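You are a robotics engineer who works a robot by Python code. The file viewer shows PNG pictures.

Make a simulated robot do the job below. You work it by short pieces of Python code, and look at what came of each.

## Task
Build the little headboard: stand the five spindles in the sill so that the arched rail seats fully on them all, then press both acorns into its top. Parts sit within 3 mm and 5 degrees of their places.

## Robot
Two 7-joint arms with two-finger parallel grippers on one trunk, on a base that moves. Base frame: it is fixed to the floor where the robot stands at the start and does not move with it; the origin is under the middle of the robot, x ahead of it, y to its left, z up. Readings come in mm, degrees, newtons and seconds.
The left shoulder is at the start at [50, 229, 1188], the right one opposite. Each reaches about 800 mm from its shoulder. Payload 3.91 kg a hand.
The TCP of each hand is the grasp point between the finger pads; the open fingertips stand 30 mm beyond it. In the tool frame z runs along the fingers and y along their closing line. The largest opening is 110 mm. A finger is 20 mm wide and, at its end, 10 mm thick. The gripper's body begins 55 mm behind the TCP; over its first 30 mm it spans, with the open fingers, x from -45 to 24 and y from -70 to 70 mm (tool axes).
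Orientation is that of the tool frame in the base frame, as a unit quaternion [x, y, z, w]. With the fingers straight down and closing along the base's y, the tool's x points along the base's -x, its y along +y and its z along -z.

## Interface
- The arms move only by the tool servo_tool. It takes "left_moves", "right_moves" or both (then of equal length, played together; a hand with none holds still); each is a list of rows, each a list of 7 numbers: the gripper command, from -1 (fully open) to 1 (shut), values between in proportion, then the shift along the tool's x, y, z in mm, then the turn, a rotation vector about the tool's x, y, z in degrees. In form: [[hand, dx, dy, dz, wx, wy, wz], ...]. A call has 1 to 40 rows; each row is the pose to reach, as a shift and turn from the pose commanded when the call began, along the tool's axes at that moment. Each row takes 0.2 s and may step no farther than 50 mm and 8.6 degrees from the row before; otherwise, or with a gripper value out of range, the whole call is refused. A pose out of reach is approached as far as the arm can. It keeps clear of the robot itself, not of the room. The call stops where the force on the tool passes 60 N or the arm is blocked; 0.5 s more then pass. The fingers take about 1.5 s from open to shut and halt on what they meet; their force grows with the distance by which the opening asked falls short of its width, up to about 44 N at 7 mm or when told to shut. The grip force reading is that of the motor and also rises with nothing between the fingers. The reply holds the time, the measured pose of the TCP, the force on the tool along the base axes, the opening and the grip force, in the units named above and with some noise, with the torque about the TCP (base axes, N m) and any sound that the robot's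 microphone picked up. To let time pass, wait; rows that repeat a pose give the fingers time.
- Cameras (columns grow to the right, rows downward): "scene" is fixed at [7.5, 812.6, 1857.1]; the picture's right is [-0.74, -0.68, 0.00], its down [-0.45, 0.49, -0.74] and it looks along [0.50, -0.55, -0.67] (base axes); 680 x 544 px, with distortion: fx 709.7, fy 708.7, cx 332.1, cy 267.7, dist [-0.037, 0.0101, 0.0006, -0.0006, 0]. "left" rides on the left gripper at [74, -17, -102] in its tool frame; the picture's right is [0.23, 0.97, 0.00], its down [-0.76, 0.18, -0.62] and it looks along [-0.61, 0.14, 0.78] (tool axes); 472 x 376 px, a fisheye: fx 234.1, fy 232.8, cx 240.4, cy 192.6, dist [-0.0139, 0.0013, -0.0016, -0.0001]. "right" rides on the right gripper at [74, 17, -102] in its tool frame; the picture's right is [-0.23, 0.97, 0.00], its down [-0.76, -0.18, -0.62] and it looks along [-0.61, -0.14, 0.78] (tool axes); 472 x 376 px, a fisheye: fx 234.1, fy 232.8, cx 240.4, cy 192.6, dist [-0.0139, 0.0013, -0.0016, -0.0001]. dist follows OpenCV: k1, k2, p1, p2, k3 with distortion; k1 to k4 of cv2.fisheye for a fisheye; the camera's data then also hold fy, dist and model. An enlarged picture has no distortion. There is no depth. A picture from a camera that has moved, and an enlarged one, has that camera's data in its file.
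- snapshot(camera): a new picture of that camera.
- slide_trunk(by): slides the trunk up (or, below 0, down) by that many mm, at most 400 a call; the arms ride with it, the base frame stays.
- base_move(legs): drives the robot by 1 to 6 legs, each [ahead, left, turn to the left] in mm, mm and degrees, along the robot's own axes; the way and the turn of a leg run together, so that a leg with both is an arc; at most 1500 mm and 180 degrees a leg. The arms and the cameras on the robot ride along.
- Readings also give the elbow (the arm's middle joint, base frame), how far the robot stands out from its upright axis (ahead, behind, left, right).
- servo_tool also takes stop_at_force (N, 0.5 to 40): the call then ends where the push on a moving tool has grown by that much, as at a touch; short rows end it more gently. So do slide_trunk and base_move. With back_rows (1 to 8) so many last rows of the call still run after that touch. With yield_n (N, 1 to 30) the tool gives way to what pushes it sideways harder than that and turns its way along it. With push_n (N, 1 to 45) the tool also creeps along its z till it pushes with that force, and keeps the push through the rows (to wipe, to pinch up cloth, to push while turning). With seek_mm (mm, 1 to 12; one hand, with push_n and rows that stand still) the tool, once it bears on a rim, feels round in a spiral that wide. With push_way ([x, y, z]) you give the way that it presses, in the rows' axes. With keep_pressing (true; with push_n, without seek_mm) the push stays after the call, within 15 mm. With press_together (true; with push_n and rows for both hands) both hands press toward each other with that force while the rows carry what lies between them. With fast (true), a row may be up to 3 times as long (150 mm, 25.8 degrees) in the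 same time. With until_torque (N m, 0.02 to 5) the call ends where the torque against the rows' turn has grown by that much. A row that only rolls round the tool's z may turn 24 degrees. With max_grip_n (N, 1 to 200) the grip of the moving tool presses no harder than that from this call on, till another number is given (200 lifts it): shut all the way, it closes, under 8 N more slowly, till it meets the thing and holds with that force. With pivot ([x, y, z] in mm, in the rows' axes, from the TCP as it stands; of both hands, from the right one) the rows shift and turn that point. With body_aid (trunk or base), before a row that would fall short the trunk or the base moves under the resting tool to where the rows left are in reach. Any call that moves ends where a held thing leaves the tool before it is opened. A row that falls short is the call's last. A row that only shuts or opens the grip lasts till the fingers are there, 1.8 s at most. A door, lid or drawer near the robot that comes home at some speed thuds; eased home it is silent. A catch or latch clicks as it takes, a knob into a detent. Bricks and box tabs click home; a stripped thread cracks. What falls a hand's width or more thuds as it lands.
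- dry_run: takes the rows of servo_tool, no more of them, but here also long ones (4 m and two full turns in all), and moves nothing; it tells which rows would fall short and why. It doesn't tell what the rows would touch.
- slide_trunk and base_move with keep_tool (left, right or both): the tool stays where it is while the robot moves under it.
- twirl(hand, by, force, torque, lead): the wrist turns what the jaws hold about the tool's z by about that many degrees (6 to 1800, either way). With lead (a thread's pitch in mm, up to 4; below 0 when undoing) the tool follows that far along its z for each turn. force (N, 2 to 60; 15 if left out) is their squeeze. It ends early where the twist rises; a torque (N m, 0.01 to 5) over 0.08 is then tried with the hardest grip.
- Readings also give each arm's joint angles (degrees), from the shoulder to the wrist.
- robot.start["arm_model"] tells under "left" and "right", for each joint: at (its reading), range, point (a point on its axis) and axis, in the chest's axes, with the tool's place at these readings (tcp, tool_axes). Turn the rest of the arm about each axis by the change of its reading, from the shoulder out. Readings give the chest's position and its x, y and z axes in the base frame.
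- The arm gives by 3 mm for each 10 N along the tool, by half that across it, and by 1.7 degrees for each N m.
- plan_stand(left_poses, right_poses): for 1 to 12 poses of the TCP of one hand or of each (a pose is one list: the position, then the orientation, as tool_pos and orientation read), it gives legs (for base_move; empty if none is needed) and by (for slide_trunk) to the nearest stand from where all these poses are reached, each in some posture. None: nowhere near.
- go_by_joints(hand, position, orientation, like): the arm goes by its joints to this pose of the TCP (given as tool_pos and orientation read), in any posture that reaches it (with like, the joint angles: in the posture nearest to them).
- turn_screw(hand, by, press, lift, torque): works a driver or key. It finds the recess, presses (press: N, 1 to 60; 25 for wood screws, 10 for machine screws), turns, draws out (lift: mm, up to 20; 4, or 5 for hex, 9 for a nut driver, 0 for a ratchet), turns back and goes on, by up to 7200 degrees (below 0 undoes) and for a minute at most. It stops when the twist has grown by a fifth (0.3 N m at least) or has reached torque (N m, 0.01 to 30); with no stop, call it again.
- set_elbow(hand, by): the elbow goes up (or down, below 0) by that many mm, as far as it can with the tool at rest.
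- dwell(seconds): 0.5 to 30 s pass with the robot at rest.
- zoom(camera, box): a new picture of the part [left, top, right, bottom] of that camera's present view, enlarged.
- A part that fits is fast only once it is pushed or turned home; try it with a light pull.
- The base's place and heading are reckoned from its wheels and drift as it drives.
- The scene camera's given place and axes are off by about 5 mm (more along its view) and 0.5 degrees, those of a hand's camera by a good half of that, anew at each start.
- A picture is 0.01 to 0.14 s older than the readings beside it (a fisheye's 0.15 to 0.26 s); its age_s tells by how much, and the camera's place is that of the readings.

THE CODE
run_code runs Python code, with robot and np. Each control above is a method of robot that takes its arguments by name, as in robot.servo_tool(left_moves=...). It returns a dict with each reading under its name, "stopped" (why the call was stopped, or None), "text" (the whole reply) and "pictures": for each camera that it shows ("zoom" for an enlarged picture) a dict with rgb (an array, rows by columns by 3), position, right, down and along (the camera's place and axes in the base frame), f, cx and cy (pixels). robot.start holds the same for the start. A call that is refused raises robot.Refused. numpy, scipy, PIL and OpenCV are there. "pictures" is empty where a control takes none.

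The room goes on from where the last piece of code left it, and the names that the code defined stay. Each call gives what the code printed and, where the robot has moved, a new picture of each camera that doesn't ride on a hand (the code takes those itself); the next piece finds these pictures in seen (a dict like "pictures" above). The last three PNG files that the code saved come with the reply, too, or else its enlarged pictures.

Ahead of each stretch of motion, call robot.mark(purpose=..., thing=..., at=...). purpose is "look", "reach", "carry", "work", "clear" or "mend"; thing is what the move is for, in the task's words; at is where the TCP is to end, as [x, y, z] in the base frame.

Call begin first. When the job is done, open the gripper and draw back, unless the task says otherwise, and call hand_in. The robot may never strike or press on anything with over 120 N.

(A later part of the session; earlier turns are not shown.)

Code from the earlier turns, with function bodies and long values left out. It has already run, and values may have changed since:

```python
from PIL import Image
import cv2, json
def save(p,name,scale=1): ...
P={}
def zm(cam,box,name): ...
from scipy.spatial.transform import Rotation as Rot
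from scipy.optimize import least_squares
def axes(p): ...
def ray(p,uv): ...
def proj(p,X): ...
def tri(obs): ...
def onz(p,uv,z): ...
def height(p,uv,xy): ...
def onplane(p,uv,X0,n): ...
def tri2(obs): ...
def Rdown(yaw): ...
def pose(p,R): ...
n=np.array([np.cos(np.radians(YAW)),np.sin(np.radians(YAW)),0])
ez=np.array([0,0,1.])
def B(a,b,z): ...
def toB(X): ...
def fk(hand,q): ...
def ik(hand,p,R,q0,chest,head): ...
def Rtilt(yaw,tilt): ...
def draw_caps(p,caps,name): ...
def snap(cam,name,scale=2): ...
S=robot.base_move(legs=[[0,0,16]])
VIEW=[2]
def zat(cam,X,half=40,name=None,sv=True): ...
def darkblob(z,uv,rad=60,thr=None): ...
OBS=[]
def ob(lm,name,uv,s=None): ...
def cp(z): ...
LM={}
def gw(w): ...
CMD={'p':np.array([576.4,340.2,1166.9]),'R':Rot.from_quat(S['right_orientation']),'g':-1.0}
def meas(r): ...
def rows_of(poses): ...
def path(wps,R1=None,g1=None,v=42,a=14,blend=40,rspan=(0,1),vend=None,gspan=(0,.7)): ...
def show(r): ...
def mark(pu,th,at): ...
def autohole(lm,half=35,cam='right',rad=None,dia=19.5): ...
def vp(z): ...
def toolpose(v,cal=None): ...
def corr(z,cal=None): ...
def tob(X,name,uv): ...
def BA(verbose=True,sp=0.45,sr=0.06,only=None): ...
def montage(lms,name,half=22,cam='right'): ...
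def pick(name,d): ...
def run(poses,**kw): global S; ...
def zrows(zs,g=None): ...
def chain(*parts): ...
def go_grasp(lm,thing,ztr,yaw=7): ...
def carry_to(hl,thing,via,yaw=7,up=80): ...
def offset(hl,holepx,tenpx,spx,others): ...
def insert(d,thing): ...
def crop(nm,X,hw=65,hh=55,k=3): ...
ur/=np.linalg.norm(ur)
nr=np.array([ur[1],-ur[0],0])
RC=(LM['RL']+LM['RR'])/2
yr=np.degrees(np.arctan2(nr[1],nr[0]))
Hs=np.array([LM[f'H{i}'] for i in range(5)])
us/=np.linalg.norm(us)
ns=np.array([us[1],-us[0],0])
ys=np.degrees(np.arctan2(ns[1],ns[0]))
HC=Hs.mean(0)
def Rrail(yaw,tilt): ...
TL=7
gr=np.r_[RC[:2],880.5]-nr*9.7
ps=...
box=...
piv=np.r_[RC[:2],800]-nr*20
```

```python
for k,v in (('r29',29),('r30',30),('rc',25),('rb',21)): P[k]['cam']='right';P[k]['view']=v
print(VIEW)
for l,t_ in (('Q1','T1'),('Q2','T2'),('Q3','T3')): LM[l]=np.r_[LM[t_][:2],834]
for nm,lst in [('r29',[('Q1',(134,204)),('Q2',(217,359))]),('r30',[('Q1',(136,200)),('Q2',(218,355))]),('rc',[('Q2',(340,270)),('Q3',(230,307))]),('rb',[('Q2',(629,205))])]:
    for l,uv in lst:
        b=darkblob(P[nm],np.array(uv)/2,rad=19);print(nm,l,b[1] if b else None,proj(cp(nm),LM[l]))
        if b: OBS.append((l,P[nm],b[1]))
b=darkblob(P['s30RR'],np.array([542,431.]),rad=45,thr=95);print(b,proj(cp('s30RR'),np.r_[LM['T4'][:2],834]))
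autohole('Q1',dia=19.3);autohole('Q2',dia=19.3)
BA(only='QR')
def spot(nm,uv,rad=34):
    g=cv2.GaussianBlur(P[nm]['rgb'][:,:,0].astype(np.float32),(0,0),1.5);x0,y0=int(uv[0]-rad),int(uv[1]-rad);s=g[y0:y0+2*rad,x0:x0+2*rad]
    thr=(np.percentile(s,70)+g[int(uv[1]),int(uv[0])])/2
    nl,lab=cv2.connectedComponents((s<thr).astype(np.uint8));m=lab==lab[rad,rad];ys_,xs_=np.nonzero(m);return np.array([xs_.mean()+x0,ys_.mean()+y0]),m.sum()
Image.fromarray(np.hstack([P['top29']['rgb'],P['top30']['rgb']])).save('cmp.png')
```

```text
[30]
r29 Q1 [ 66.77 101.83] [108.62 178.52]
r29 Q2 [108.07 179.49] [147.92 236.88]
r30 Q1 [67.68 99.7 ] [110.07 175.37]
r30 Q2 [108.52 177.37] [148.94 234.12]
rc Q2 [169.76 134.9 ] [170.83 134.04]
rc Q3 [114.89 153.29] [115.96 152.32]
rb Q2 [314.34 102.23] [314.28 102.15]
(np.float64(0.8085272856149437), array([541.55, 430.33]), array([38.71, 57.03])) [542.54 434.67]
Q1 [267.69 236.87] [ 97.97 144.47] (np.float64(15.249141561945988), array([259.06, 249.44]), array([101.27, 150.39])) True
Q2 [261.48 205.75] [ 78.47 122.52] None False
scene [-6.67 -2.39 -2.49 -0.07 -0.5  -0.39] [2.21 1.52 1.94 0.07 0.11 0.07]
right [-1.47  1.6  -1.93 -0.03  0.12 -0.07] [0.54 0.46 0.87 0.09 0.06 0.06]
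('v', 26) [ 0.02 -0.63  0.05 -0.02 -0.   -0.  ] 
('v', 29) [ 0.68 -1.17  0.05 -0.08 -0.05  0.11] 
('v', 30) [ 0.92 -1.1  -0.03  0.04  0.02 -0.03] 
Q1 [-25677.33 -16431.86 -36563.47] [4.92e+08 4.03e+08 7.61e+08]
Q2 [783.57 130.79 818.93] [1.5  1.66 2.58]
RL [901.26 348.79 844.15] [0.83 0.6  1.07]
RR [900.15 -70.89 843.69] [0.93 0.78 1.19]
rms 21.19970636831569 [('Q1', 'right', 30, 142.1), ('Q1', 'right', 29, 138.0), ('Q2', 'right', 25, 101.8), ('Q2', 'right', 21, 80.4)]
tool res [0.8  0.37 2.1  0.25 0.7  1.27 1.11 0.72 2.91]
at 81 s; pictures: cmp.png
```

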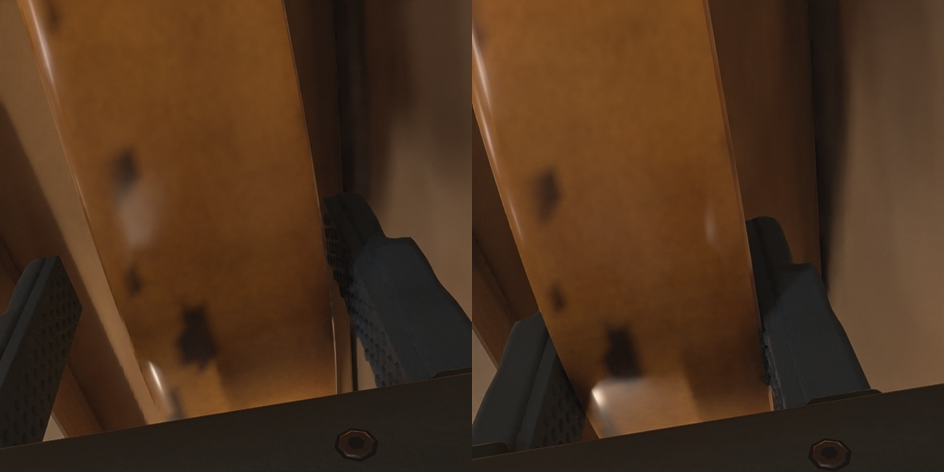

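```python
new=[]
for l,z,uv in OBS:
    if z is P['r29'] or z is P['r30']: l={'Q1':'Q0','Q2':'Q1'}[l]
    new.append((l,z,uv))
OBS[:]=new
for l,t_ in (('Q0','T0'),('Q1','T1'),('Q2','T2'),('Q3','T3')): LM[l]=np.r_[LM[t_][:2],835]
P['r12']['cam']='right';P['r12']['view']=13
for nm,l,uv in [('rc','Q0',(631/2,204/2)),('r12','Q0',(736/2,179/2))]:
    b=darkblob(P[nm],np.array(uv),rad=17);print(b,proj(cp(nm),LM[l]))
    if b: OBS.append((l,P[nm],b[1]))
for l in ('Q1','Q2','Q3'):
    z=zat('scene',LM[l],45,'sq'+l,False);uv=proj(cp(z),LM[l]);b=darkblob(z,uv,rad=45,thr=90);print(l,uv,b)
    if b and b[0]<10 and b[2][1]>50: OBS.append((l,z,b[1]))
BA(only='QRH')
```

```text
(np.float64(0.8388333854711783), array([314.83, 101.5 ]), array([19.64, 20.61])) [314.58 101.04]
(np.float64(0.5639203493884469), array([367.5 ,  89.24]), array([15.19, 17.12])) [366.72  89.  ]
Q1 [318.49 292.58] None
Q2 [317.72 296.99] (np.float64(5.728962558726117), array([316.38, 291.42]), array([43.91, 61.56]))
Q3 [315.58 290.44] (np.float64(6.020959484169181), array([314.59, 284.5 ]), array([40.6 , 58.43]))
scene [-5.13 -1.5  -5.78 -0.11 -0.58 -0.52] [2.11 1.48 1.92 0.06 0.11 0.07]
right [-2.22  0.54  0.17 -0.16 -0.01  0.02] [0.46 0.34 0.67 0.09 0.06 0.05]
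('v', 26) [ 0.18 -0.5   0.05 -0.02 -0.01  0.  ] 
('v', 29) [-0.24 -0.01  0.16  0.    0.01  0.  ] 
('v', 30) [ 0.22  0.04 -0.14 -0.   -0.01 -0.  ] 
H0 [584.8   74.28 843.47] [0.54 0.37 0.83]
H1 [583.67 -20.52 843.49] [0.54 0.37 0.84]
H2 [ 582.6  -115.41  843.52] [0.55 0.41 0.85]
H3 [ 582.17 -210.48  843.45] [0.55 0.44 0.85]
H4 [ 581.62 -305.73  843.4 ] [0.57 0.5  0.85]
Q0 [792.89 210.96 835.88] [0.56 0.53 0.83]
Q1 [663.05  59.07 652.95] [139.39 114.88 215.08]
Q2 [794.48  71.87 836.06] [0.77 0.55 1.09]
Q3 [794.19   3.51 837.84] [1.93 1.92 2.76]
RL [903.29 346.67 842.32] [0.72 0.5  0.88]
RR [901.27 -72.98 842.41] [0.85 0.69 1.04]
rms 0.6678625131969476 [('K0', 'scene', 0, 2.1), ('K1', 'scene', 0, 1.5), ('T4', 'right', 3, 1.4), ('T1', 'right', 1, 1.4)]
tool res [0.83 0.57 0.72 0.44 1.06 1.09 1.18 1.23 1.06]
at 81 s; pictures: 357_zoom.png, 359_zoom.png, 361_zoom.png
```

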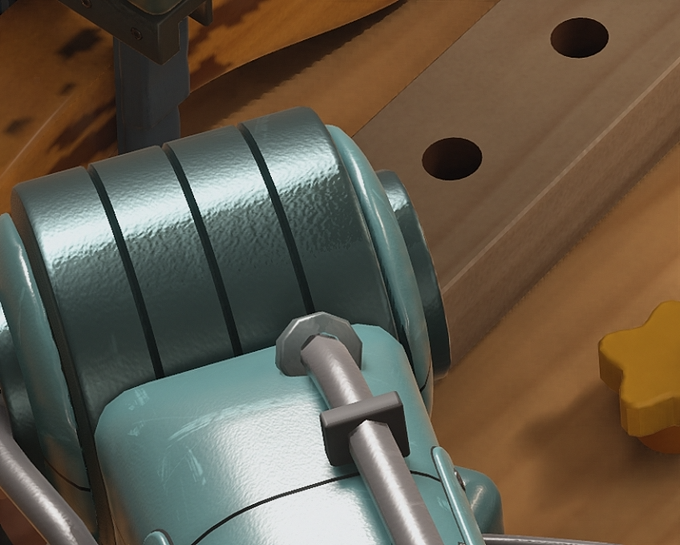

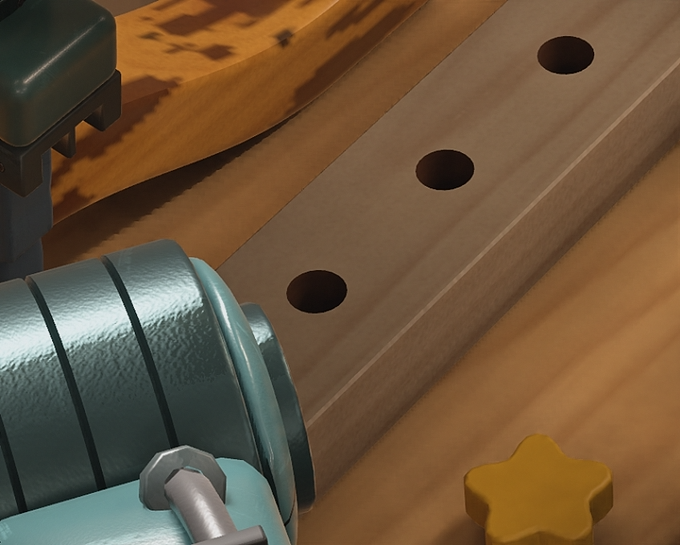

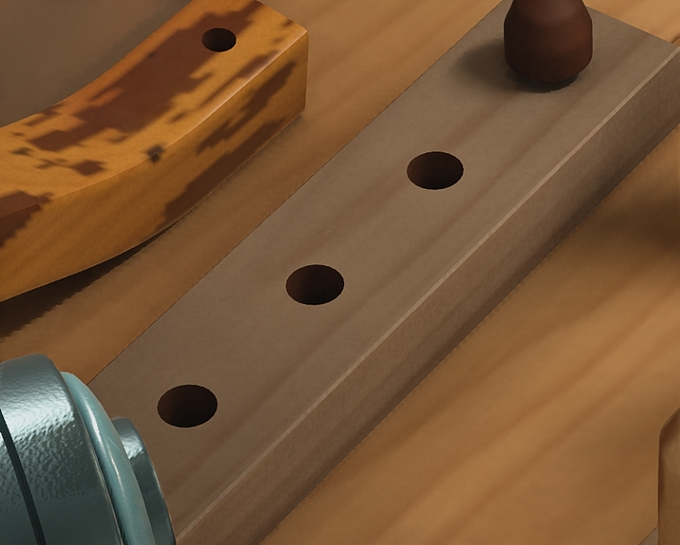

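```python
OBS[:]=[o for o in OBS if o[0]!='Q1']
RC=(LM['RL']+LM['RR'])/2;R0=Rot.from_euler('z',yr,degrees=True);O0=np.r_[RC[:2],800]
def toRail(X): return R0.inv().apply(X-O0)
sp29=[spot('top29',uv,r_)[0] for uv,r_ in [((124,166),30),((133,281),16),((197,340),40)]]
sp30=[spot('top30',uv,r_)[0] for uv,r_ in [((76,191),30),((86,297),16),((150,354),40)]]
sp3=[(555,568),(281,668),(405,654),(190,745)]
print(sp29,sp30)
for uv in sp3: print('from view 3',toRail(onz(cp('t0_3'),np.array(uv)/2,899)))
for uv in sp29: print('from 29',toRail(onz(cp('top29'),uv,899)))
MS=[]
for a,b in zip(sp29,[sp3[2],sp3[1],sp3[3]]):
    X,e=tri([(cp('top29'),a),(cp('t0_3'),np.array(b)/2)]);MS.append(toRail(X));print(MS[-1],e)
MH=[toRail(LM['RL']),toRail(LM['RR'])]
def fitpose(items,x0,Rref):
    rs=[ray(cp(nm),uv) for X,nm,uv,s in items]
    def f(x):
        R=Rref*Rot.from_rotvec(np.radians(x[3:]));out=[]
        for (X,nm,uv,s),(o,d) in zip(items,rs):
            c=x[:3]+R.apply(X)-o;out.append((c-d*(c@d))/s)
        return np.concatenate(out)
    s=least_squares(f,np.r_[x0,0,0,0]);print('res',np.linalg.norm(s.fun.reshape(-1,3),axis=1),'sd',np.sqrt(np.diag(np.linalg.inv(s.jac.T@s.jac))))
    return s.x[:3],Rref*Rot.from_rotvec(np.radians(s.x[3:])),s.x[3:]
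O,Rr,e=fitpose([(MH[0],'s30RL',(324.5,305.6),.15),(MH[1],'s30RR',(323.98,298.69),.15)]+[(MS[i],'top30',sp30[i],.3) for i in range(3)],O0,R0)
print(toRail(O),e)
p,R=toolpose(30);Rin=R.inv()*Rr;Oin=R.inv().apply(O-p)
print('in hand',Oin,np.degrees((Rdown(-90)*Rin).as_rotvec()))
print('cmd err',toB(p-CMD['p']),toB(np.degrees((R*CMD['R'].inv()).as_rotvec())))
```

```text
[array([124.93, 169.07]), array([133.64, 282.92]), array([197.2 , 336.69])] [array([ 75.04, 194.57]), array([ 85.65, 299.69]), array([148.77, 354.  ])]
from view 3 [-25.69  67.68  99.  ]
from view 3 [-18.63  24.31  99.  ]
from view 3 [-16.75  43.02  99.  ]
from view 3 [-8.71  6.98 99.  ]
from 29 [-12.25  44.97  99.  ]
from 29 [-17.13  24.5   99.  ]
from 29 [-8.59  8.76 99.  ]
[-12.84  42.29  91.72] [0.36 0.36]
[-17.48  23.71  97.17] [0.23 0.23]
[-8.37  7.09 97.6 ] [0.58 0.58]
res [2.3  0.14 3.28 3.03 1.94] sd [1.09 0.32 0.55 0.07 0.77 0.05]
[ 1.02 -0.1   2.18] [ 0.1  -7.13  0.05]
in hand [ 1.03  1.45 78.85] [-0.16 -0.31 -0.08]
cmd err [-0.09 -1.55 -0.2 ] [0.24 0.18 0.15]
at 81 s; pictures: none, as the robot has not moved
```

```python
CMD['R']=Rot.from_rotvec(np.radians(B(.15,.03,.12)))*CMD['R'];CMD['p']=CMD['p']+B(0,-.8,0)
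Oin2=np.array([0.7,0.5,78.9]);Rin2=Rdown(-90).inv()*Rot.from_rotvec(np.radians([-.12,-.15,-.04]))
Rt=Rot.from_euler('z',ys,degrees=True)*Rin2.inv();pt=np.r_[HC[:2],1003]-Rt.apply(Oin2)
mark('carry','arched rail',np.r_[pt[:2],1037])
g=CMD['p'].copy()
ps=path([g+B(-10,0,95),B(720,-50,1095),pt+[0,0,28],pt],Rt,v=32,a=7,blend=[50,70,26],rspan=(.15,.55))
print(len(ps),robot.dry_run(right_moves=rows_of(ps+[(pt-[0,0,55],Rt,1)]))['text'])
for p,R,g_ in ps: print(toB(p))
run(ps);print('elbow',toB(S['right_elbow']))
snap('right','r31');zat('scene',HC+[0,0,170],85,'s31');zat('right',CMD['p']+[0,0,18]+us*25,90,'top31')
```

```text
21 every row is in reach
[892.08 136.16 885.3 ]
[890.85 136.16 896.95]
[888.9  136.16 915.46]
[885.53 135.26 940.7 ]
[875.99 127.17 969.38]
[860.4  110.64 990.89]
[ 841.95   89.63 1005.37]
[ 823.29   68.26 1019.08]
[ 804.62   46.89 1032.8 ]
[ 785.96   25.52 1046.52]
[ 767.3     4.15 1060.24]
[ 747.95  -16.92 1073.43]
[ 726.12  -36.71 1084.55]
[ 701.84  -54.8  1093.19]
[ 675.45  -70.89 1099.21]
[ 647.54  -85.04 1102.86]
[ 619.3   -98.7  1105.93]
[ 597.06 -109.46 1107.08]
[ 584.78 -115.4  1096.76]
[ 582.78 -116.36 1086.03]
[ 582.69 -116.41 1081.9 ]
t 85.0 B [ 581.76 -116.16 1081.5 ] err [-0.94  0.24 -0.4 ] rerr [ 0.04 -0.16 -0.06] F [-0.22 -0.17 -4.1 ] M [ 0.02 -0.02  0.04] w 44.1 44.0 chest [192.2, 178.8, 1186.6]
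  q [87.2, 96.0, -67.6, 134.4, -75.7, 103.5, -32.1]
  > right joints allow a turn about the tool's z of: [200.0, -140.0]
elbow [ 410.58 -349.81 1197.  ]
at 85 s; pictures: scene, r31.png, s31.png, top31.png
```

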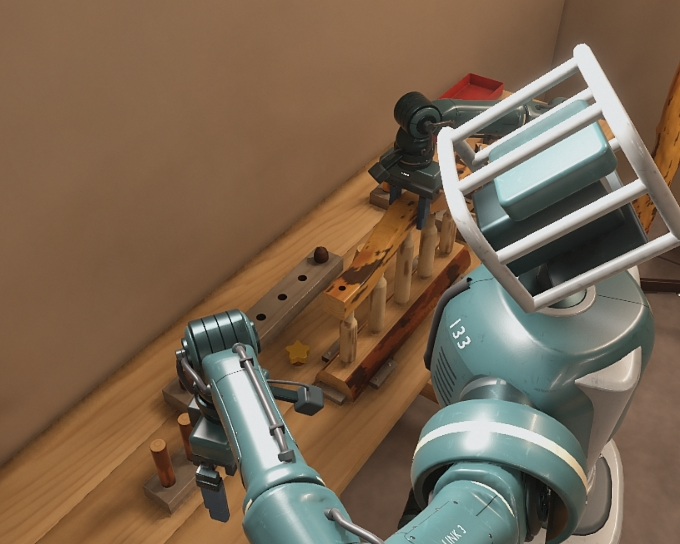

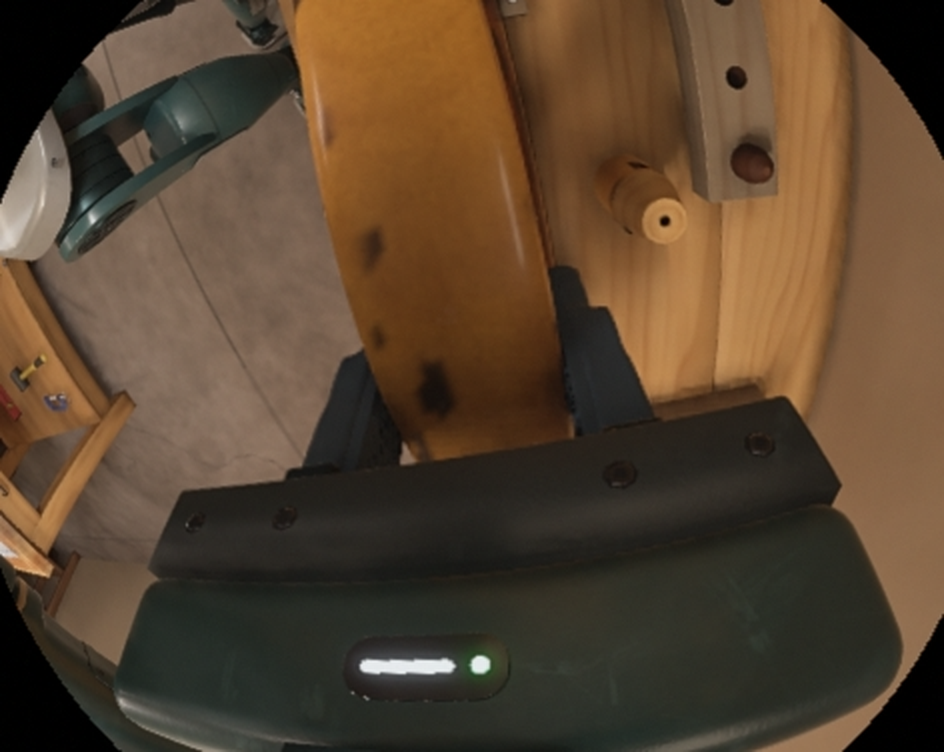

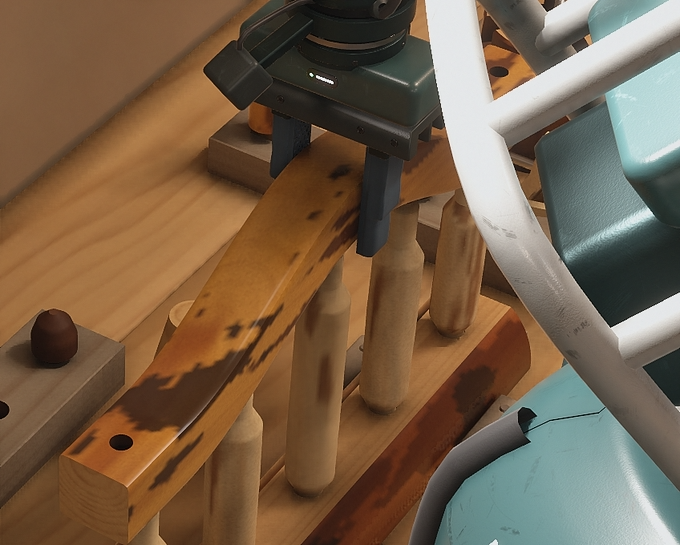

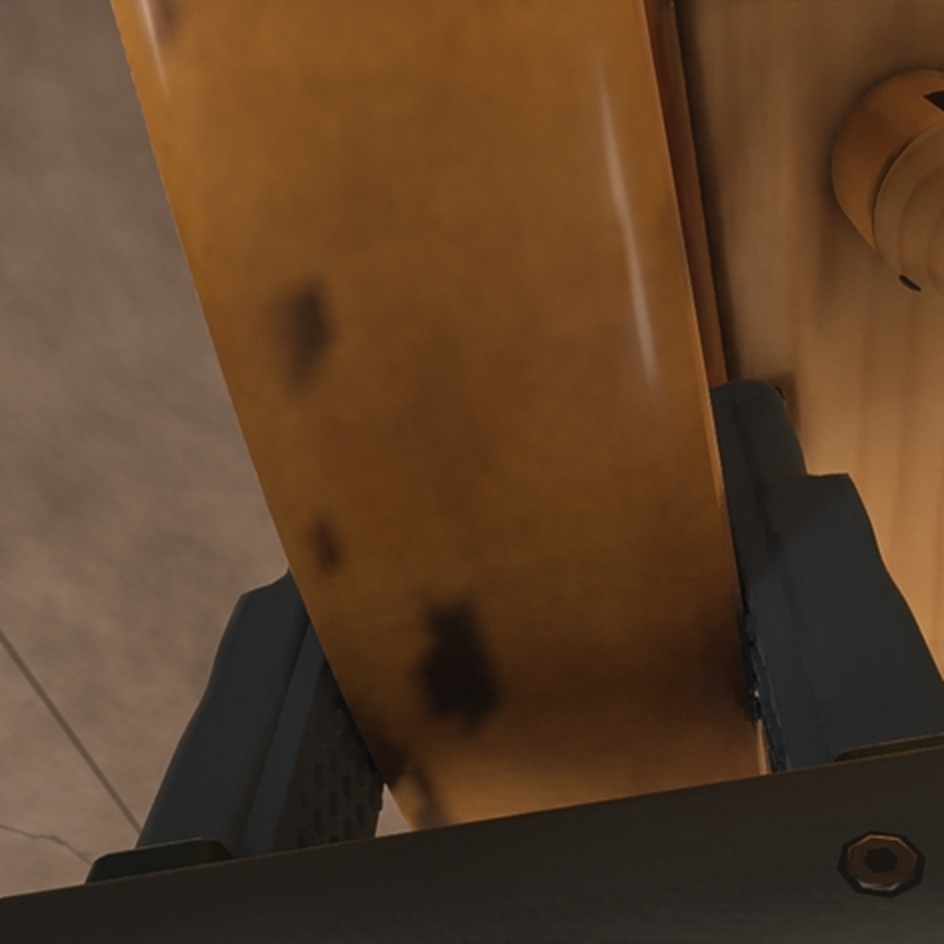

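```python
autohole('BH',dia=8.2)
montage(['A1','K2'],'m31')
Rs=Rot.from_euler('z',ys,degrees=True);Os=np.r_[HC[:2],1003]
hb=[]
for i in range(2):
    X=Os+Rs.apply(MH[i]);z=zat('scene',X,45,f's31_{i}');uv=proj(cp(z),X);b=darkblob(z,uv,rad=40,thr=55);print(uv,b);hb.append(b)
```

```text
BH [203.68 261.79] [29.42 38.7 ] (np.float64(13.06058748981552), array([194.81, 271.38]), array([29.53, 38.31])) True
[313.2  284.15] (np.float64(1.2884388025073856), array([313.38, 285.43]), array([29.04, 41.96]))
[307.02 280.77] (np.float64(4.661511972136219), array([309.05, 284.96]), array([19.6 , 34.83]))
at 85 s; pictures: m31.png, s31_0.png, s31_1.png
```

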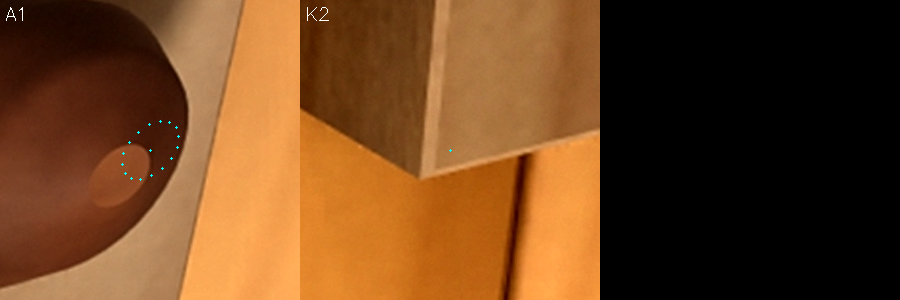

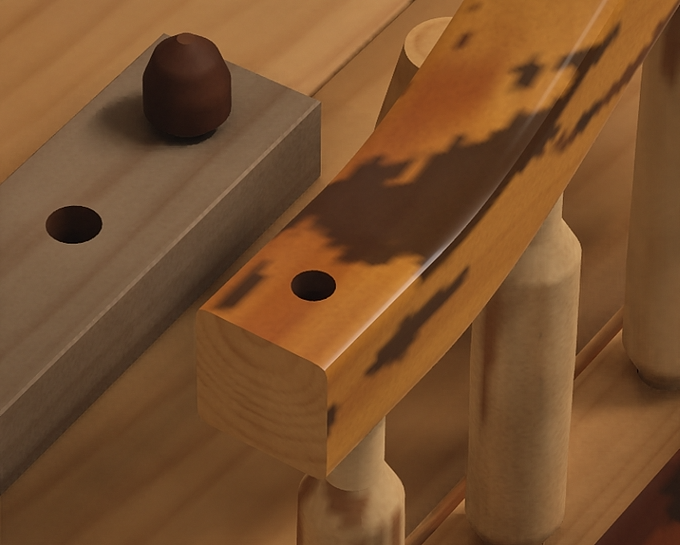

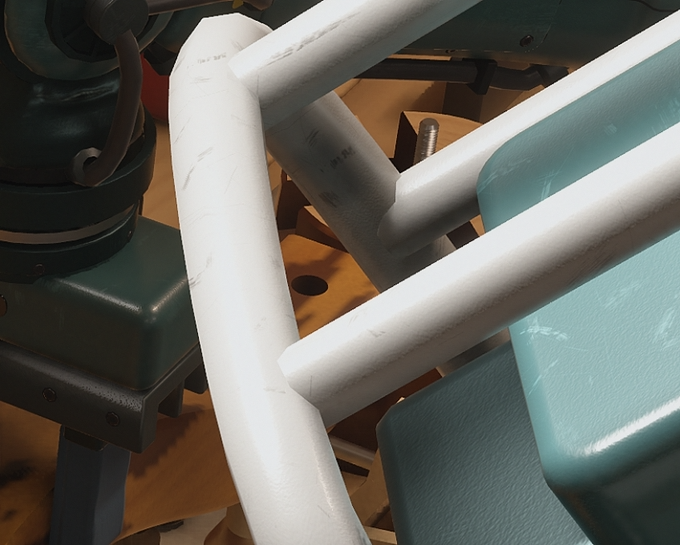

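```python
pick('m31',{'A1':(121,176),'K2':(426,174)})
BA(only='HASR')
def sillframe():
    global Hs,us,ns,ys,HC,Rs
    Hs=np.array([LM[f'H{i}'] for i in range(5)]);us=np.polyfit(-np.arange(5.),Hs,1)[0];us[2]=0;us/=np.linalg.norm(us);ns=np.array([us[1],-us[0],0]);ys=np.degrees(np.arctan2(ns[1],ns[0]));HC=Hs.mean(0);Rs=Rot.from_euler('z',ys,degrees=True)
sillframe()
ur=LM['RL']-LM['RR'];ur[2]=0;ur/=np.linalg.norm(ur);nr=np.array([ur[1],-ur[0],0]);RC=(LM['RL']+LM['RR'])/2;yr=np.degrees(np.arctan2(nr[1],nr[0]))
R0=Rot.from_euler('z',yr,degrees=True);O0=np.r_[RC[:2],800];MH=[toRail(LM['RL']),toRail(LM['RR'])]
MS=[]
for a,b,c in zip(sp29,[sp3[2],sp3[1],sp3[3]],[(108,286),None,(152,208)]):
    X,e=tri([(cp('top29'),a),(cp('t0_3'),np.array(b)/2)]+([(cp('zg'),c)] if c and 0 else []));MS.append(toRail(X));print(MS[-1],e,proj(cp('zg'),X))
sp31=[spot('top31',uv,r_)[0] for uv,r_ in [((154,164),30),((162,272),16),((228,335),40)]]
O,Rr,e=fitpose([(MH[0],'s31_0',hb[0][1],.15),(MH[1],'s31_1',hb[1][1],.15)]+[(MS[i],'top31',sp31[i],.3) for i in range(3)],Os,Rs)
print('rail vs sill',Rs.inv().apply(O-HC),O[2],e)
p,R=toolpose(31);print('in hand',R.inv().apply(O-p),np.degrees((Rdown(-90)*R.inv()*Rr).as_rotvec()))
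print('cmd err',toB(p-CMD['p']),toB(np.degrees((R*CMD['R'].inv()).as_rotvec())))
for uu,zz in [(190,0),(95,26),(0,57),(-95,26),(-190,0)]: print(Rs.inv().apply(O+Rr.apply([0,uu,zz])-HC)-[0,uu,zz])
```

```text
scene [-4.62 -1.23 -3.68 -0.13 -0.48 -0.5 ] [2.07 1.47 1.76 0.06 0.1  0.07]
right [-1.68  0.74 -1.04 -0.05  0.02 -0.01] [0.4  0.33 0.57 0.08 0.05 0.05]
('v', 29) [-0.22 -0.02  0.15  0.    0.01  0.  ] 
('v', 30) [ 0.18  0.05 -0.13 -0.   -0.01 -0.01] 
('v', 31) [ 0.39  0.8   0.12  0.04 -0.03  0.03] 
A0 [791.79 282.15 874.13] [0.48 0.38 0.72]
A1 [ 796.08 -137.79  873.43] [0.49 0.47 0.79]
H0 [583.66  74.61 844.83] [0.42 0.35 0.75]
H1 [582.57 -20.18 844.85] [0.42 0.34 0.76]
H2 [ 581.52 -115.    844.89] [0.44 0.39 0.77]
H3 [ 581.13 -209.97  844.82] [0.43 0.41 0.77]
H4 [ 580.61 -305.07  844.78] [0.46 0.47 0.78]
RL [902.06 347.13 843.13] [0.62 0.49 0.82]
RR [900.36 -72.68 842.92] [0.78 0.67 1.01]
S1 [ 583.9   -21.45 1014.59] [1.78 2.16 2.  ]
S2 [ 582.11 -115.86 1045.39] [1.84 2.29 1.91]
rms 0.6490092177074215 [('K0', 'scene', 0, 2.3), ('K1', 'scene', 0, 1.5), ('H4', 'right', 18, 1.4), ('T1', 'right', 1, 1.4)]
tool res [0.69 0.67 0.95 0.45 1.08 0.9  1.16 1.48 1.62]
[-11.78  42.01  90.78] [0.3 0.3] [151.53 209.74]
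[-16.54  23.28  96.62] [0.43 0.43] [200.51 169.  ]
[-7.33  6.53 97.13] [0.29 0.29] [215.22 126.8 ]
res [0.76 0.32 0.96 1.33 2.79] sd [0.9  0.47 0.54 0.06 0.7  0.04]
rail vs sill [  1.51  -1.61 156.59] 1001.4293291285272 [ 0.02 -1.05 -0.15]
in hand [-0.08  0.69 79.54] [-0.15 -0.96 -0.15]
cmd err [-0.12 -0.5  -0.93] [ 0.05 -0.24 -0.02]
[  2.    -1.62 156.67]
[  1.28  -1.62 156.63]
[  0.46  -1.63 156.58]
[  0.79  -1.62 156.55]
[  1.02  -1.61 156.52]
at 85 s; pictures: none, as the robot has not moved
```

```python
t=CMD['p']+ns*-0.6+us*1.3
Rn=Rot.from_rotvec(np.radians(us*0.35+ez*0.13))*CMD['R']
mark('carry','arched rail',np.r_[t[:2],1039])
run(path([t-[0,0,7],np.r_[t[:2],1030]],Rn,v=3.5,a=4,blend=3,rspan=(0,.15)),stop_at_force=16)
zat('scene',HC+[0,0,150],85,'s32');zat('scene',HC+us*150+[0,0,135],45,'s32b');snap('right','r32')
```

```text
t 88.2 B [ 581.82 -114.05 1050.2 ] err [-0.28  1.05  0.  ] rerr [ 0.05 -0.35 -0.35] F [ 0.05  0.4  -1.1 ] M [-0.01 -0.06  0.03] w 44.1 44.1 chest [192.0, 178.9, 1186.5]
  q [83.0, 97.2, -70.9, 135.8, -80.3, 97.7, -32.7]
  > right joints allow a turn about the tool's z of: [200.0, -140.0]
  > stopped in row 13 (right hand): the force on the tool changed by as much as was asked; the commanded pose now lies on the row's line, as far along as the tool got
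at 88 s; pictures: scene, s32.png, s32b.png, r32.png
```

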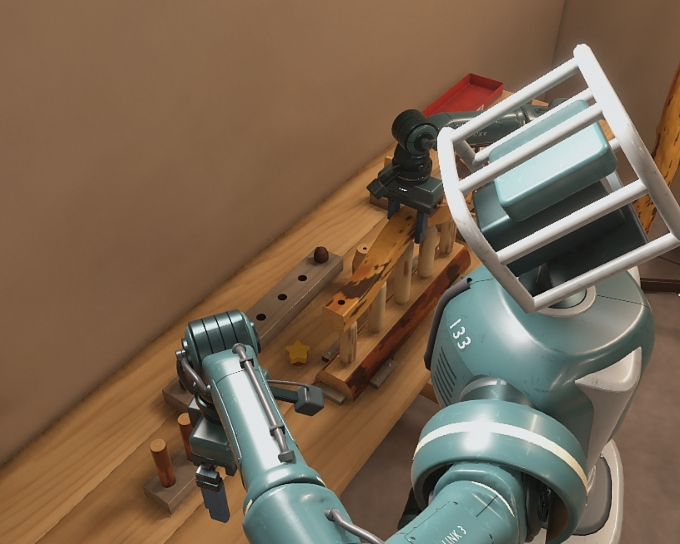

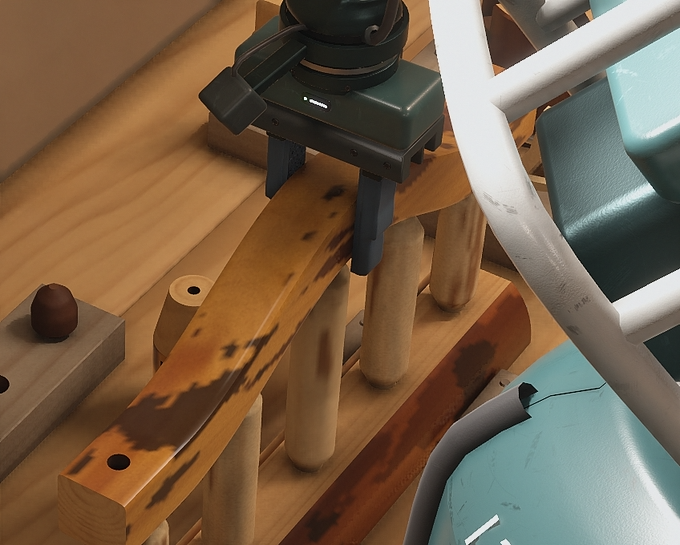

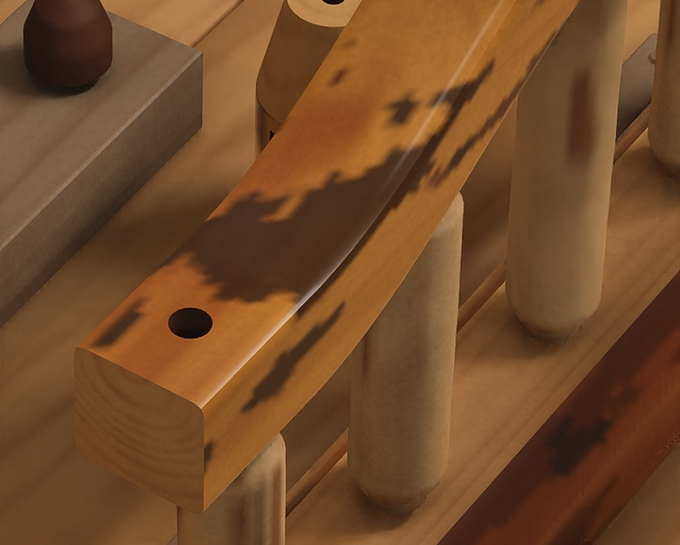

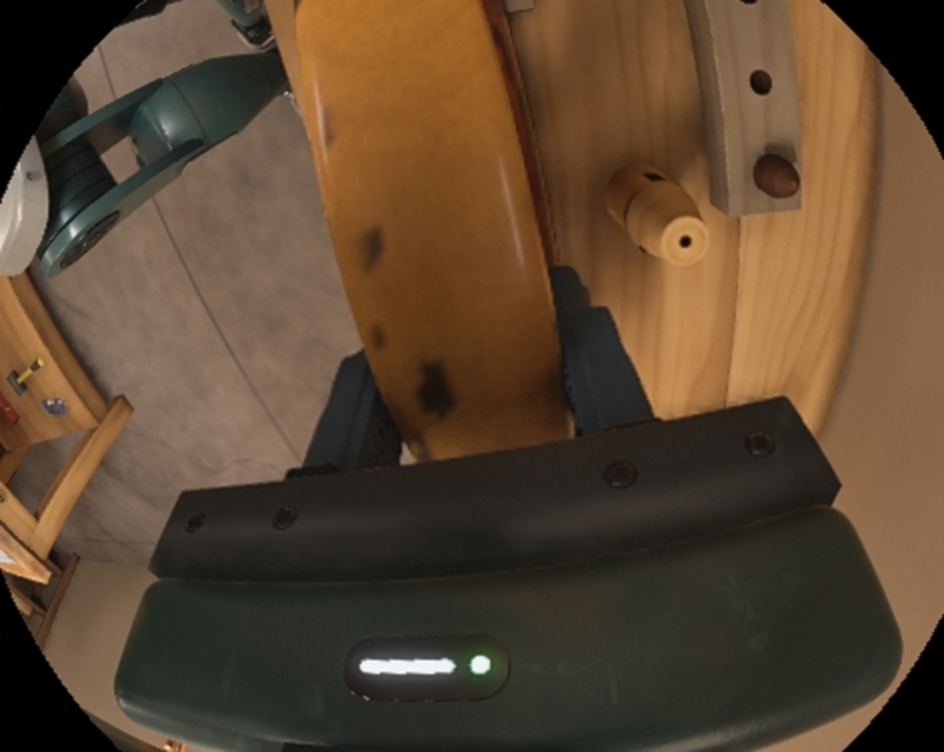

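```python
def railholes(z0,tag):
    out=[]
    for i in range(2):
        X=np.r_[HC[:2],z0]+Rs.apply(MH[i]);z=zat('scene',X,45,f's{tag}_{i}',False);uv=proj(cp(z),X);b=darkblob(z,uv,rad=45,thr=55)
        if b and 28<b[2][1]<48:
            Y,e=height(cp(z),b[1],X);print('hole',i,toB(Y),round(e,2),b[2]);out.append((z,b[1]))
        else: print('hole',i,'hidden');out.append(None)
    return out
railholes(970,'32')
mark('work','arched rail',np.r_[CMD['p'][:2],1047])
run(zrows([1047.5,1045,1042.5,1040,1038,1038,1038]))
railholes(968,'33');zat('scene',HC+us*150+[0,0,135],45,'s33b');snap('right','r33')
```

```text
hole 0 [ 584.75   95.57 1013.59] 1.43 [29.17 41.35]
hole 1 hidden
t 89.7 B [ 582.16 -112.99 1049.9 ] err [ 0.06  2.11 11.9 ] rerr [ 0.02 -0.83 -0.19] F [ 0.11 -0.72 28.3 ] M [-0.02  0.06  0.03] w 44.1 44.1 chest [190.9, 180.6, 1187.9]
  q [82.6, 97.4, -70.8, 136.0, -80.8, 97.1, -32.7]
  > right_mean force: [-0.36, -1.19, 28.46]
  > right joints allow a turn about the tool's z of: [200.0, -130.0]
hole 0 [ 585.36   95.99 1012.75] 2.17 [29.25 41.64]
hole 1 hidden
at 90 s; pictures: scene, s33b.png, r33.png
```

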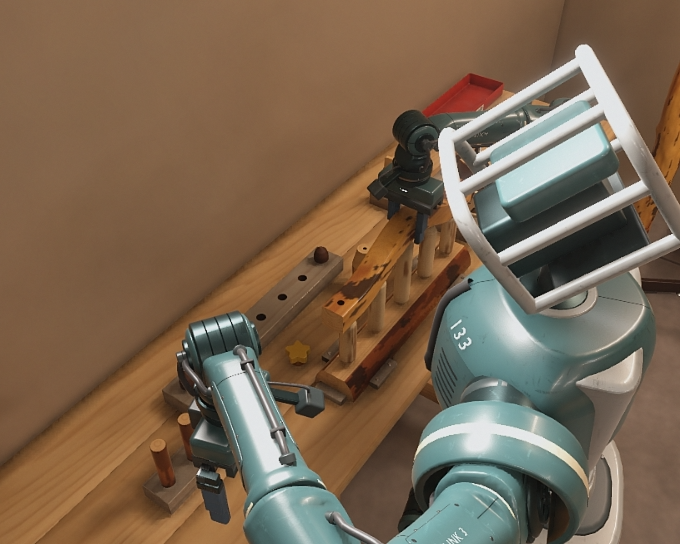

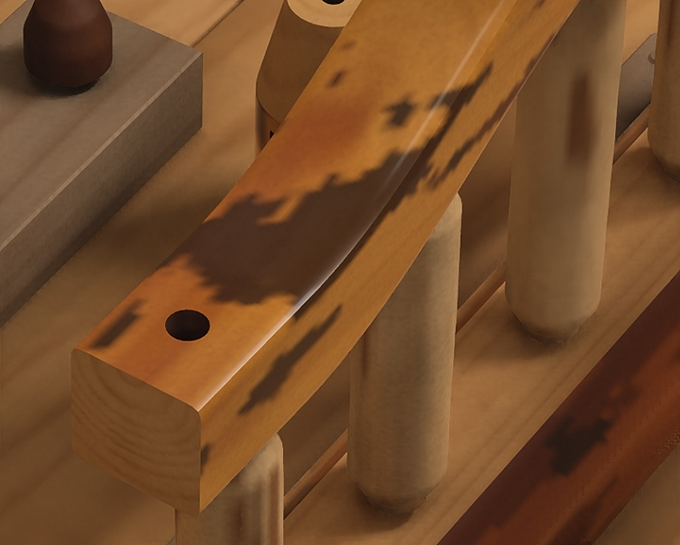

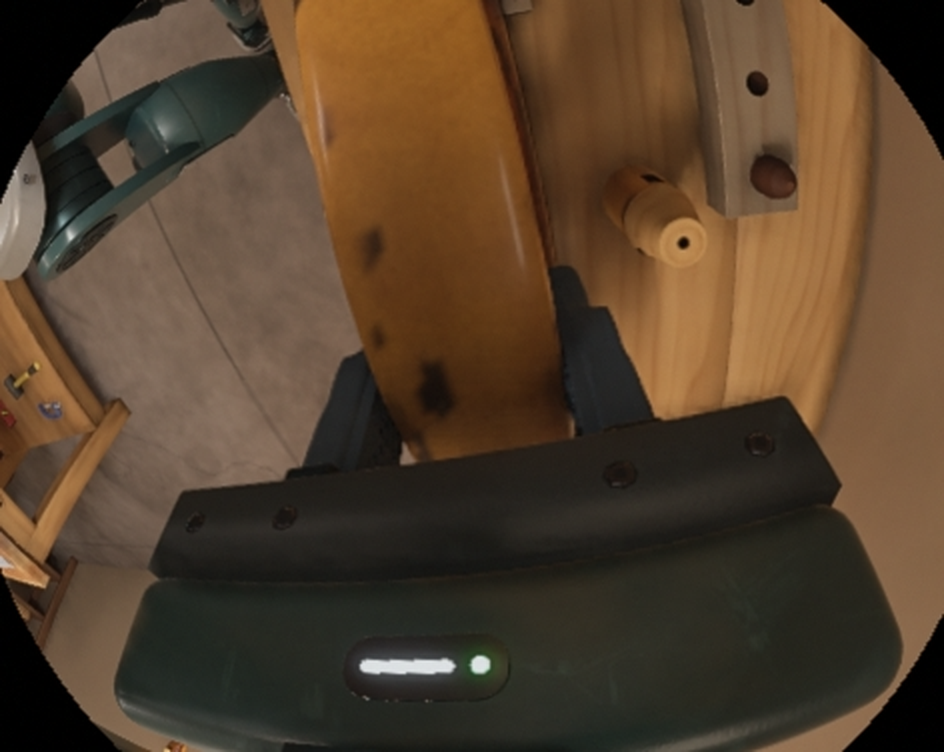

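```python
zat('scene',LM['H1']+[0,0,30],45,'foot33',False)
run(zrows([1035,1032,1032,1032]))
railholes(968,'34');zat('scene',LM['H1']+[0,0,30],45,'foot34',False)
zc=meas(S)[0][2]
assert zc>1046
run(zrows([1038,1044,1049,1052,1053,1053,1053]))
railholes(970,'35');zat('scene',LM['H1']+[0,0,30],45,'foot35',False)
Image.fromarray(np.vstack([np.hstack([crop(k,LM[h],50,45,3) for h in ('H0','H1','H2')]) for k in ('foot34','foot35')])).save('cmp.png')
```

```text
t 90.7 B [ 582.02 -111.76 1048.4 ] err [-0.09  3.34 16.4 ] rerr [ 0.18 -0.84 -0.19] F [-1.17 -1.26 43.1 ] M [0.03 0.1  0.05] w 44.1 44.0 chest [190.3, 180.2, 1186.5]
  q [82.3, 97.3, -70.8, 135.8, -81.0, 96.8, -32.9]
  > right_mean force: [-0.37, -1.18, 43.02]
  > right joints allow a turn about the tool's z of: [200.0, -130.0]
hole 0 [ 585.53   96.11 1012.9 ] 2.38 [29.31 41.44]
hole 1 hidden
t 92.1 B [ 582.66 -113.05 1053.  ] err [0.55 2.05 0.  ] rerr [ 0.07 -0.02 -0.19] F [-0.36 -0.46 -4.5 ] M [-0.04  0.02  0.  ] w 44.1 44.1 chest [191.5, 179.1, 1186.7]
  q [82.5, 96.7, -69.8, 135.5, -79.7, 98.6, -32.4]
  > right_mean force: [0.0, -0.02, -4.02]
  > right joints allow a turn about the tool's z of: [200.0, -140.0]
hole 0 [ 585.21   95.89 1016.68] 1.98 [29.09 41.45]
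hole 1 hidden
at 92 s; pictures: scene, cmp.png
```

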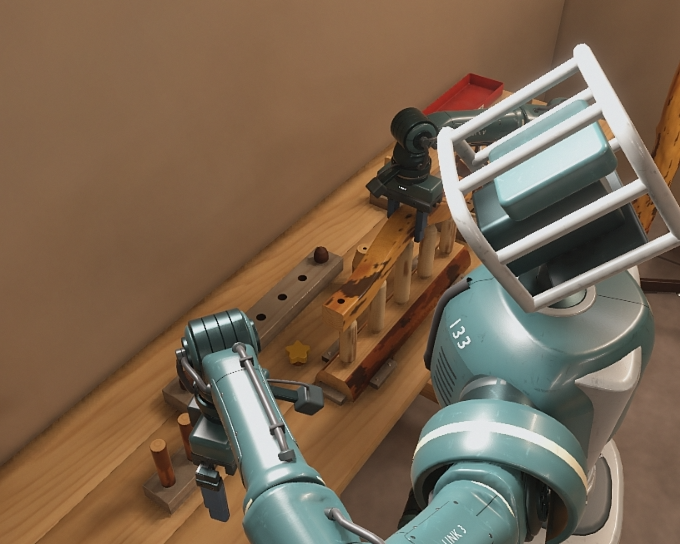

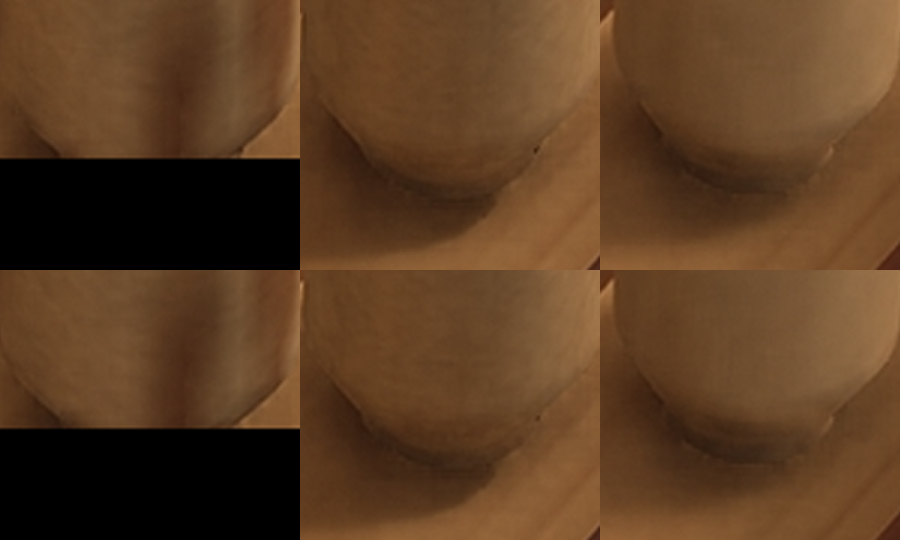

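```python
autohole('BH',dia=8.2)
BA(only='H');sillframe()
zat('right',CMD['p']+[0,0,18]+us*25,90,'top35',False)
hh=railholes(974,'35')
pr_=[proj(cp('top35'),ray(cp('top31'),s_)[0]*0+cp('top35')['position']+axes(cp('top35'))@(axes(cp('top31')).T@ray(cp('top31'),s_)[1])*100) for s_ in sp31]
sp35=[spot('top35',uv,r_)[0] for uv,r_ in zip(pr_,(30,16,40))];print(np.array(sp35)-pr_)
O,Rr,e=fitpose([(MH[0],hh[0][0],hh[0][1],.15)]+[(MS[i],'top35',sp35[i],.3) for i in range(3)],np.r_[HC[:2],974],Rs)
print('rail vs sill',Rs.inv().apply(O-HC),O[2],e)
p,R=toolpose(35);print('tool',Rs.inv().apply(p-HC),np.degrees((Rs.inv()*R*Rdown(-90).inv()).as_rotvec()),'cmd err',toB(p-CMD['p']))
print('left hole at known z',Rs.inv().apply(onz(cp(hh[0][0]),hh[0][1],p[2]-79.5+MH[0][2])-HC)-MH[0])
```

```text
BH [197.99 261.02] [30.51 41.07] (np.float64(2.090768204016963), array([200.02, 260.52]), array([31.04, 41.59])) True
scene [-4.54 -1.28 -3.79 -0.13 -0.48 -0.5 ] [2.06 1.46 1.74 0.06 0.1  0.07]
right [-1.76  0.69 -0.9  -0.05  0.02 -0.01] [0.38 0.31 0.52 0.08 0.05 0.05]
('v', 30) [ 0.18  0.04 -0.13 -0.   -0.01 -0.  ] 
('v', 31) [ 0.52  0.84  0.14  0.04 -0.04  0.04] 
('v', 35) [-0.16 -0.02 -0.06 -0.    0.01 -0.  ] 
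H0 [583.75  74.53 844.7 ] [0.37 0.32 0.7 ]
H1 [582.66 -20.25 844.72] [0.36 0.32 0.71]
H2 [ 581.61 -115.08  844.76] [0.39 0.37 0.72]
H3 [ 581.22 -210.05  844.69] [0.39 0.39 0.72]
H4 [ 580.7  -305.16  844.65] [0.42 0.45 0.73]
rms 0.6471371405688093 [('K0', 'scene', 0, 2.3), ('K1', 'scene', 0, 1.5), ('H4', 'right', 18, 1.4), ('T1', 'right', 1, 1.4)]
tool res [0.71 0.68 0.88 0.45 1.09 0.92 1.17 1.47 1.52]
hole 0 [ 585.3    95.81 1016.56] 1.98 [29.17 41.32]
hole 1 hidden
[[-0.87  1.32]
 [-0.57  2.26]
 [-0.41  1.57]]
res [0.02 0.78 1.51 0.91] sd [9.95 1.67 3.77 0.4  6.15 1.66]
rail vs sill [ 24.13   0.91 135.1 ] 979.8000453779488 [ -1.03 -14.04   3.41]
tool [  0.74   0.9  207.42] [ 0.13  0.55 -0.13] cmd err [ 0.64  0.79 -0.88]
left hole at known z [  2.1    0.44 127.92]
at 92 s; pictures: 420_zoom.png, 422_zoom.png, 424_zoom.png
```

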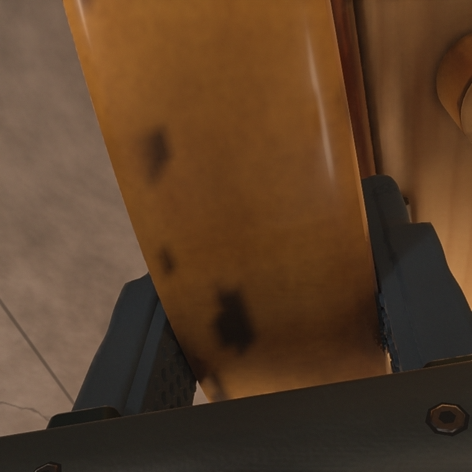

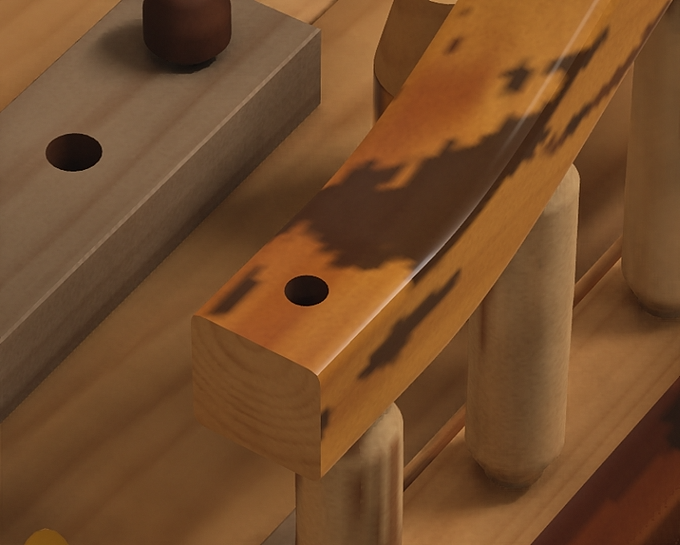

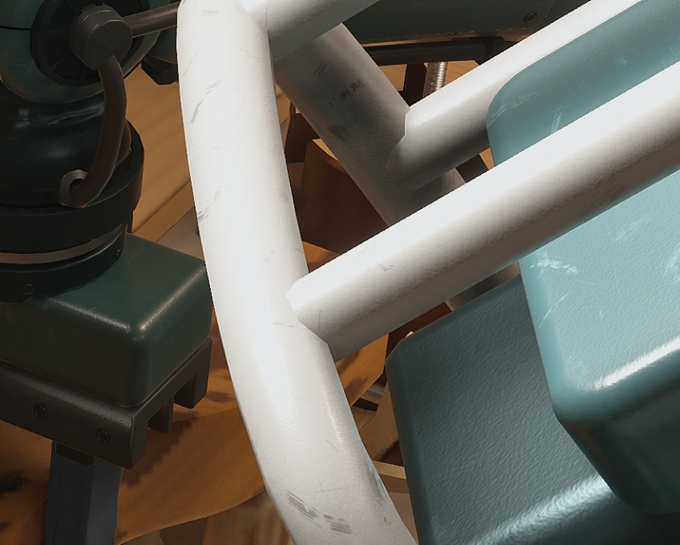

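```python
t=CMD['p']+ns*-1.0+us*-1.2;Rn=Rot.from_rotvec(np.radians(ez*0.2))*CMD['R']
mark('work','arched rail',np.r_[t[:2],1049])
ps=zrows([1062,1071])+[(np.r_[t[:2],z],Rn,1.0) for z in (1075,1073,1068,1063,1058,1053,1049,1045,1041,1038,1038,1038)]
run(ps);railholes(970,'36')
run(zrows([1043,1047,1049,1049,1049]));railholes(970,'37')
zat('scene',HC+[0,0,150],85,'s37')
```

```text
t 95.0 B [ 581.88 -114.36 1049.4 ] err [ 0.79  1.93 11.4 ] rerr [ 0.12 -0.6  -0.07] F [-0.18 -0.58 27.3 ] M [0.01 0.04 0.  ] w 44.1 44.2 chest [190.0, 181.7, 1187.4]
  q [81.0, 97.6, -69.5, 136.0, -80.7, 96.8, -33.4]
  > right_mean force: [-0.37, -0.78, 27.65]
  > right joints allow a turn about the tool's z of: [200.0, -130.0]
hole 0 [ 583.84   94.83 1012.08] 0.23 [29.49 41.35]
hole 1 hidden
t 96.1 B [ 581.1  -114.16 1049.4 ] err [0.01 2.13 0.4 ] rerr [ 0.07 -0.02  0.02] F [ 0.3   0.77 -0.9 ] M [ 0.12 -0.05 -0.02] w 44.1 44.0 chest [192.7, 180.3, 1187.9]
  q [81.0, 97.7, -69.1, 136.0, -80.0, 97.4, -33.3]
  > right_mean force: [0.0, -0.29, -0.58]
  > right joints allow a turn about the tool's z of: [200.0, -130.0]
hole 0 [ 582.1    93.66 1012.27] 1.87 [29.3  41.43]
hole 1 hidden
at 96 s; pictures: scene, s37.png
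```

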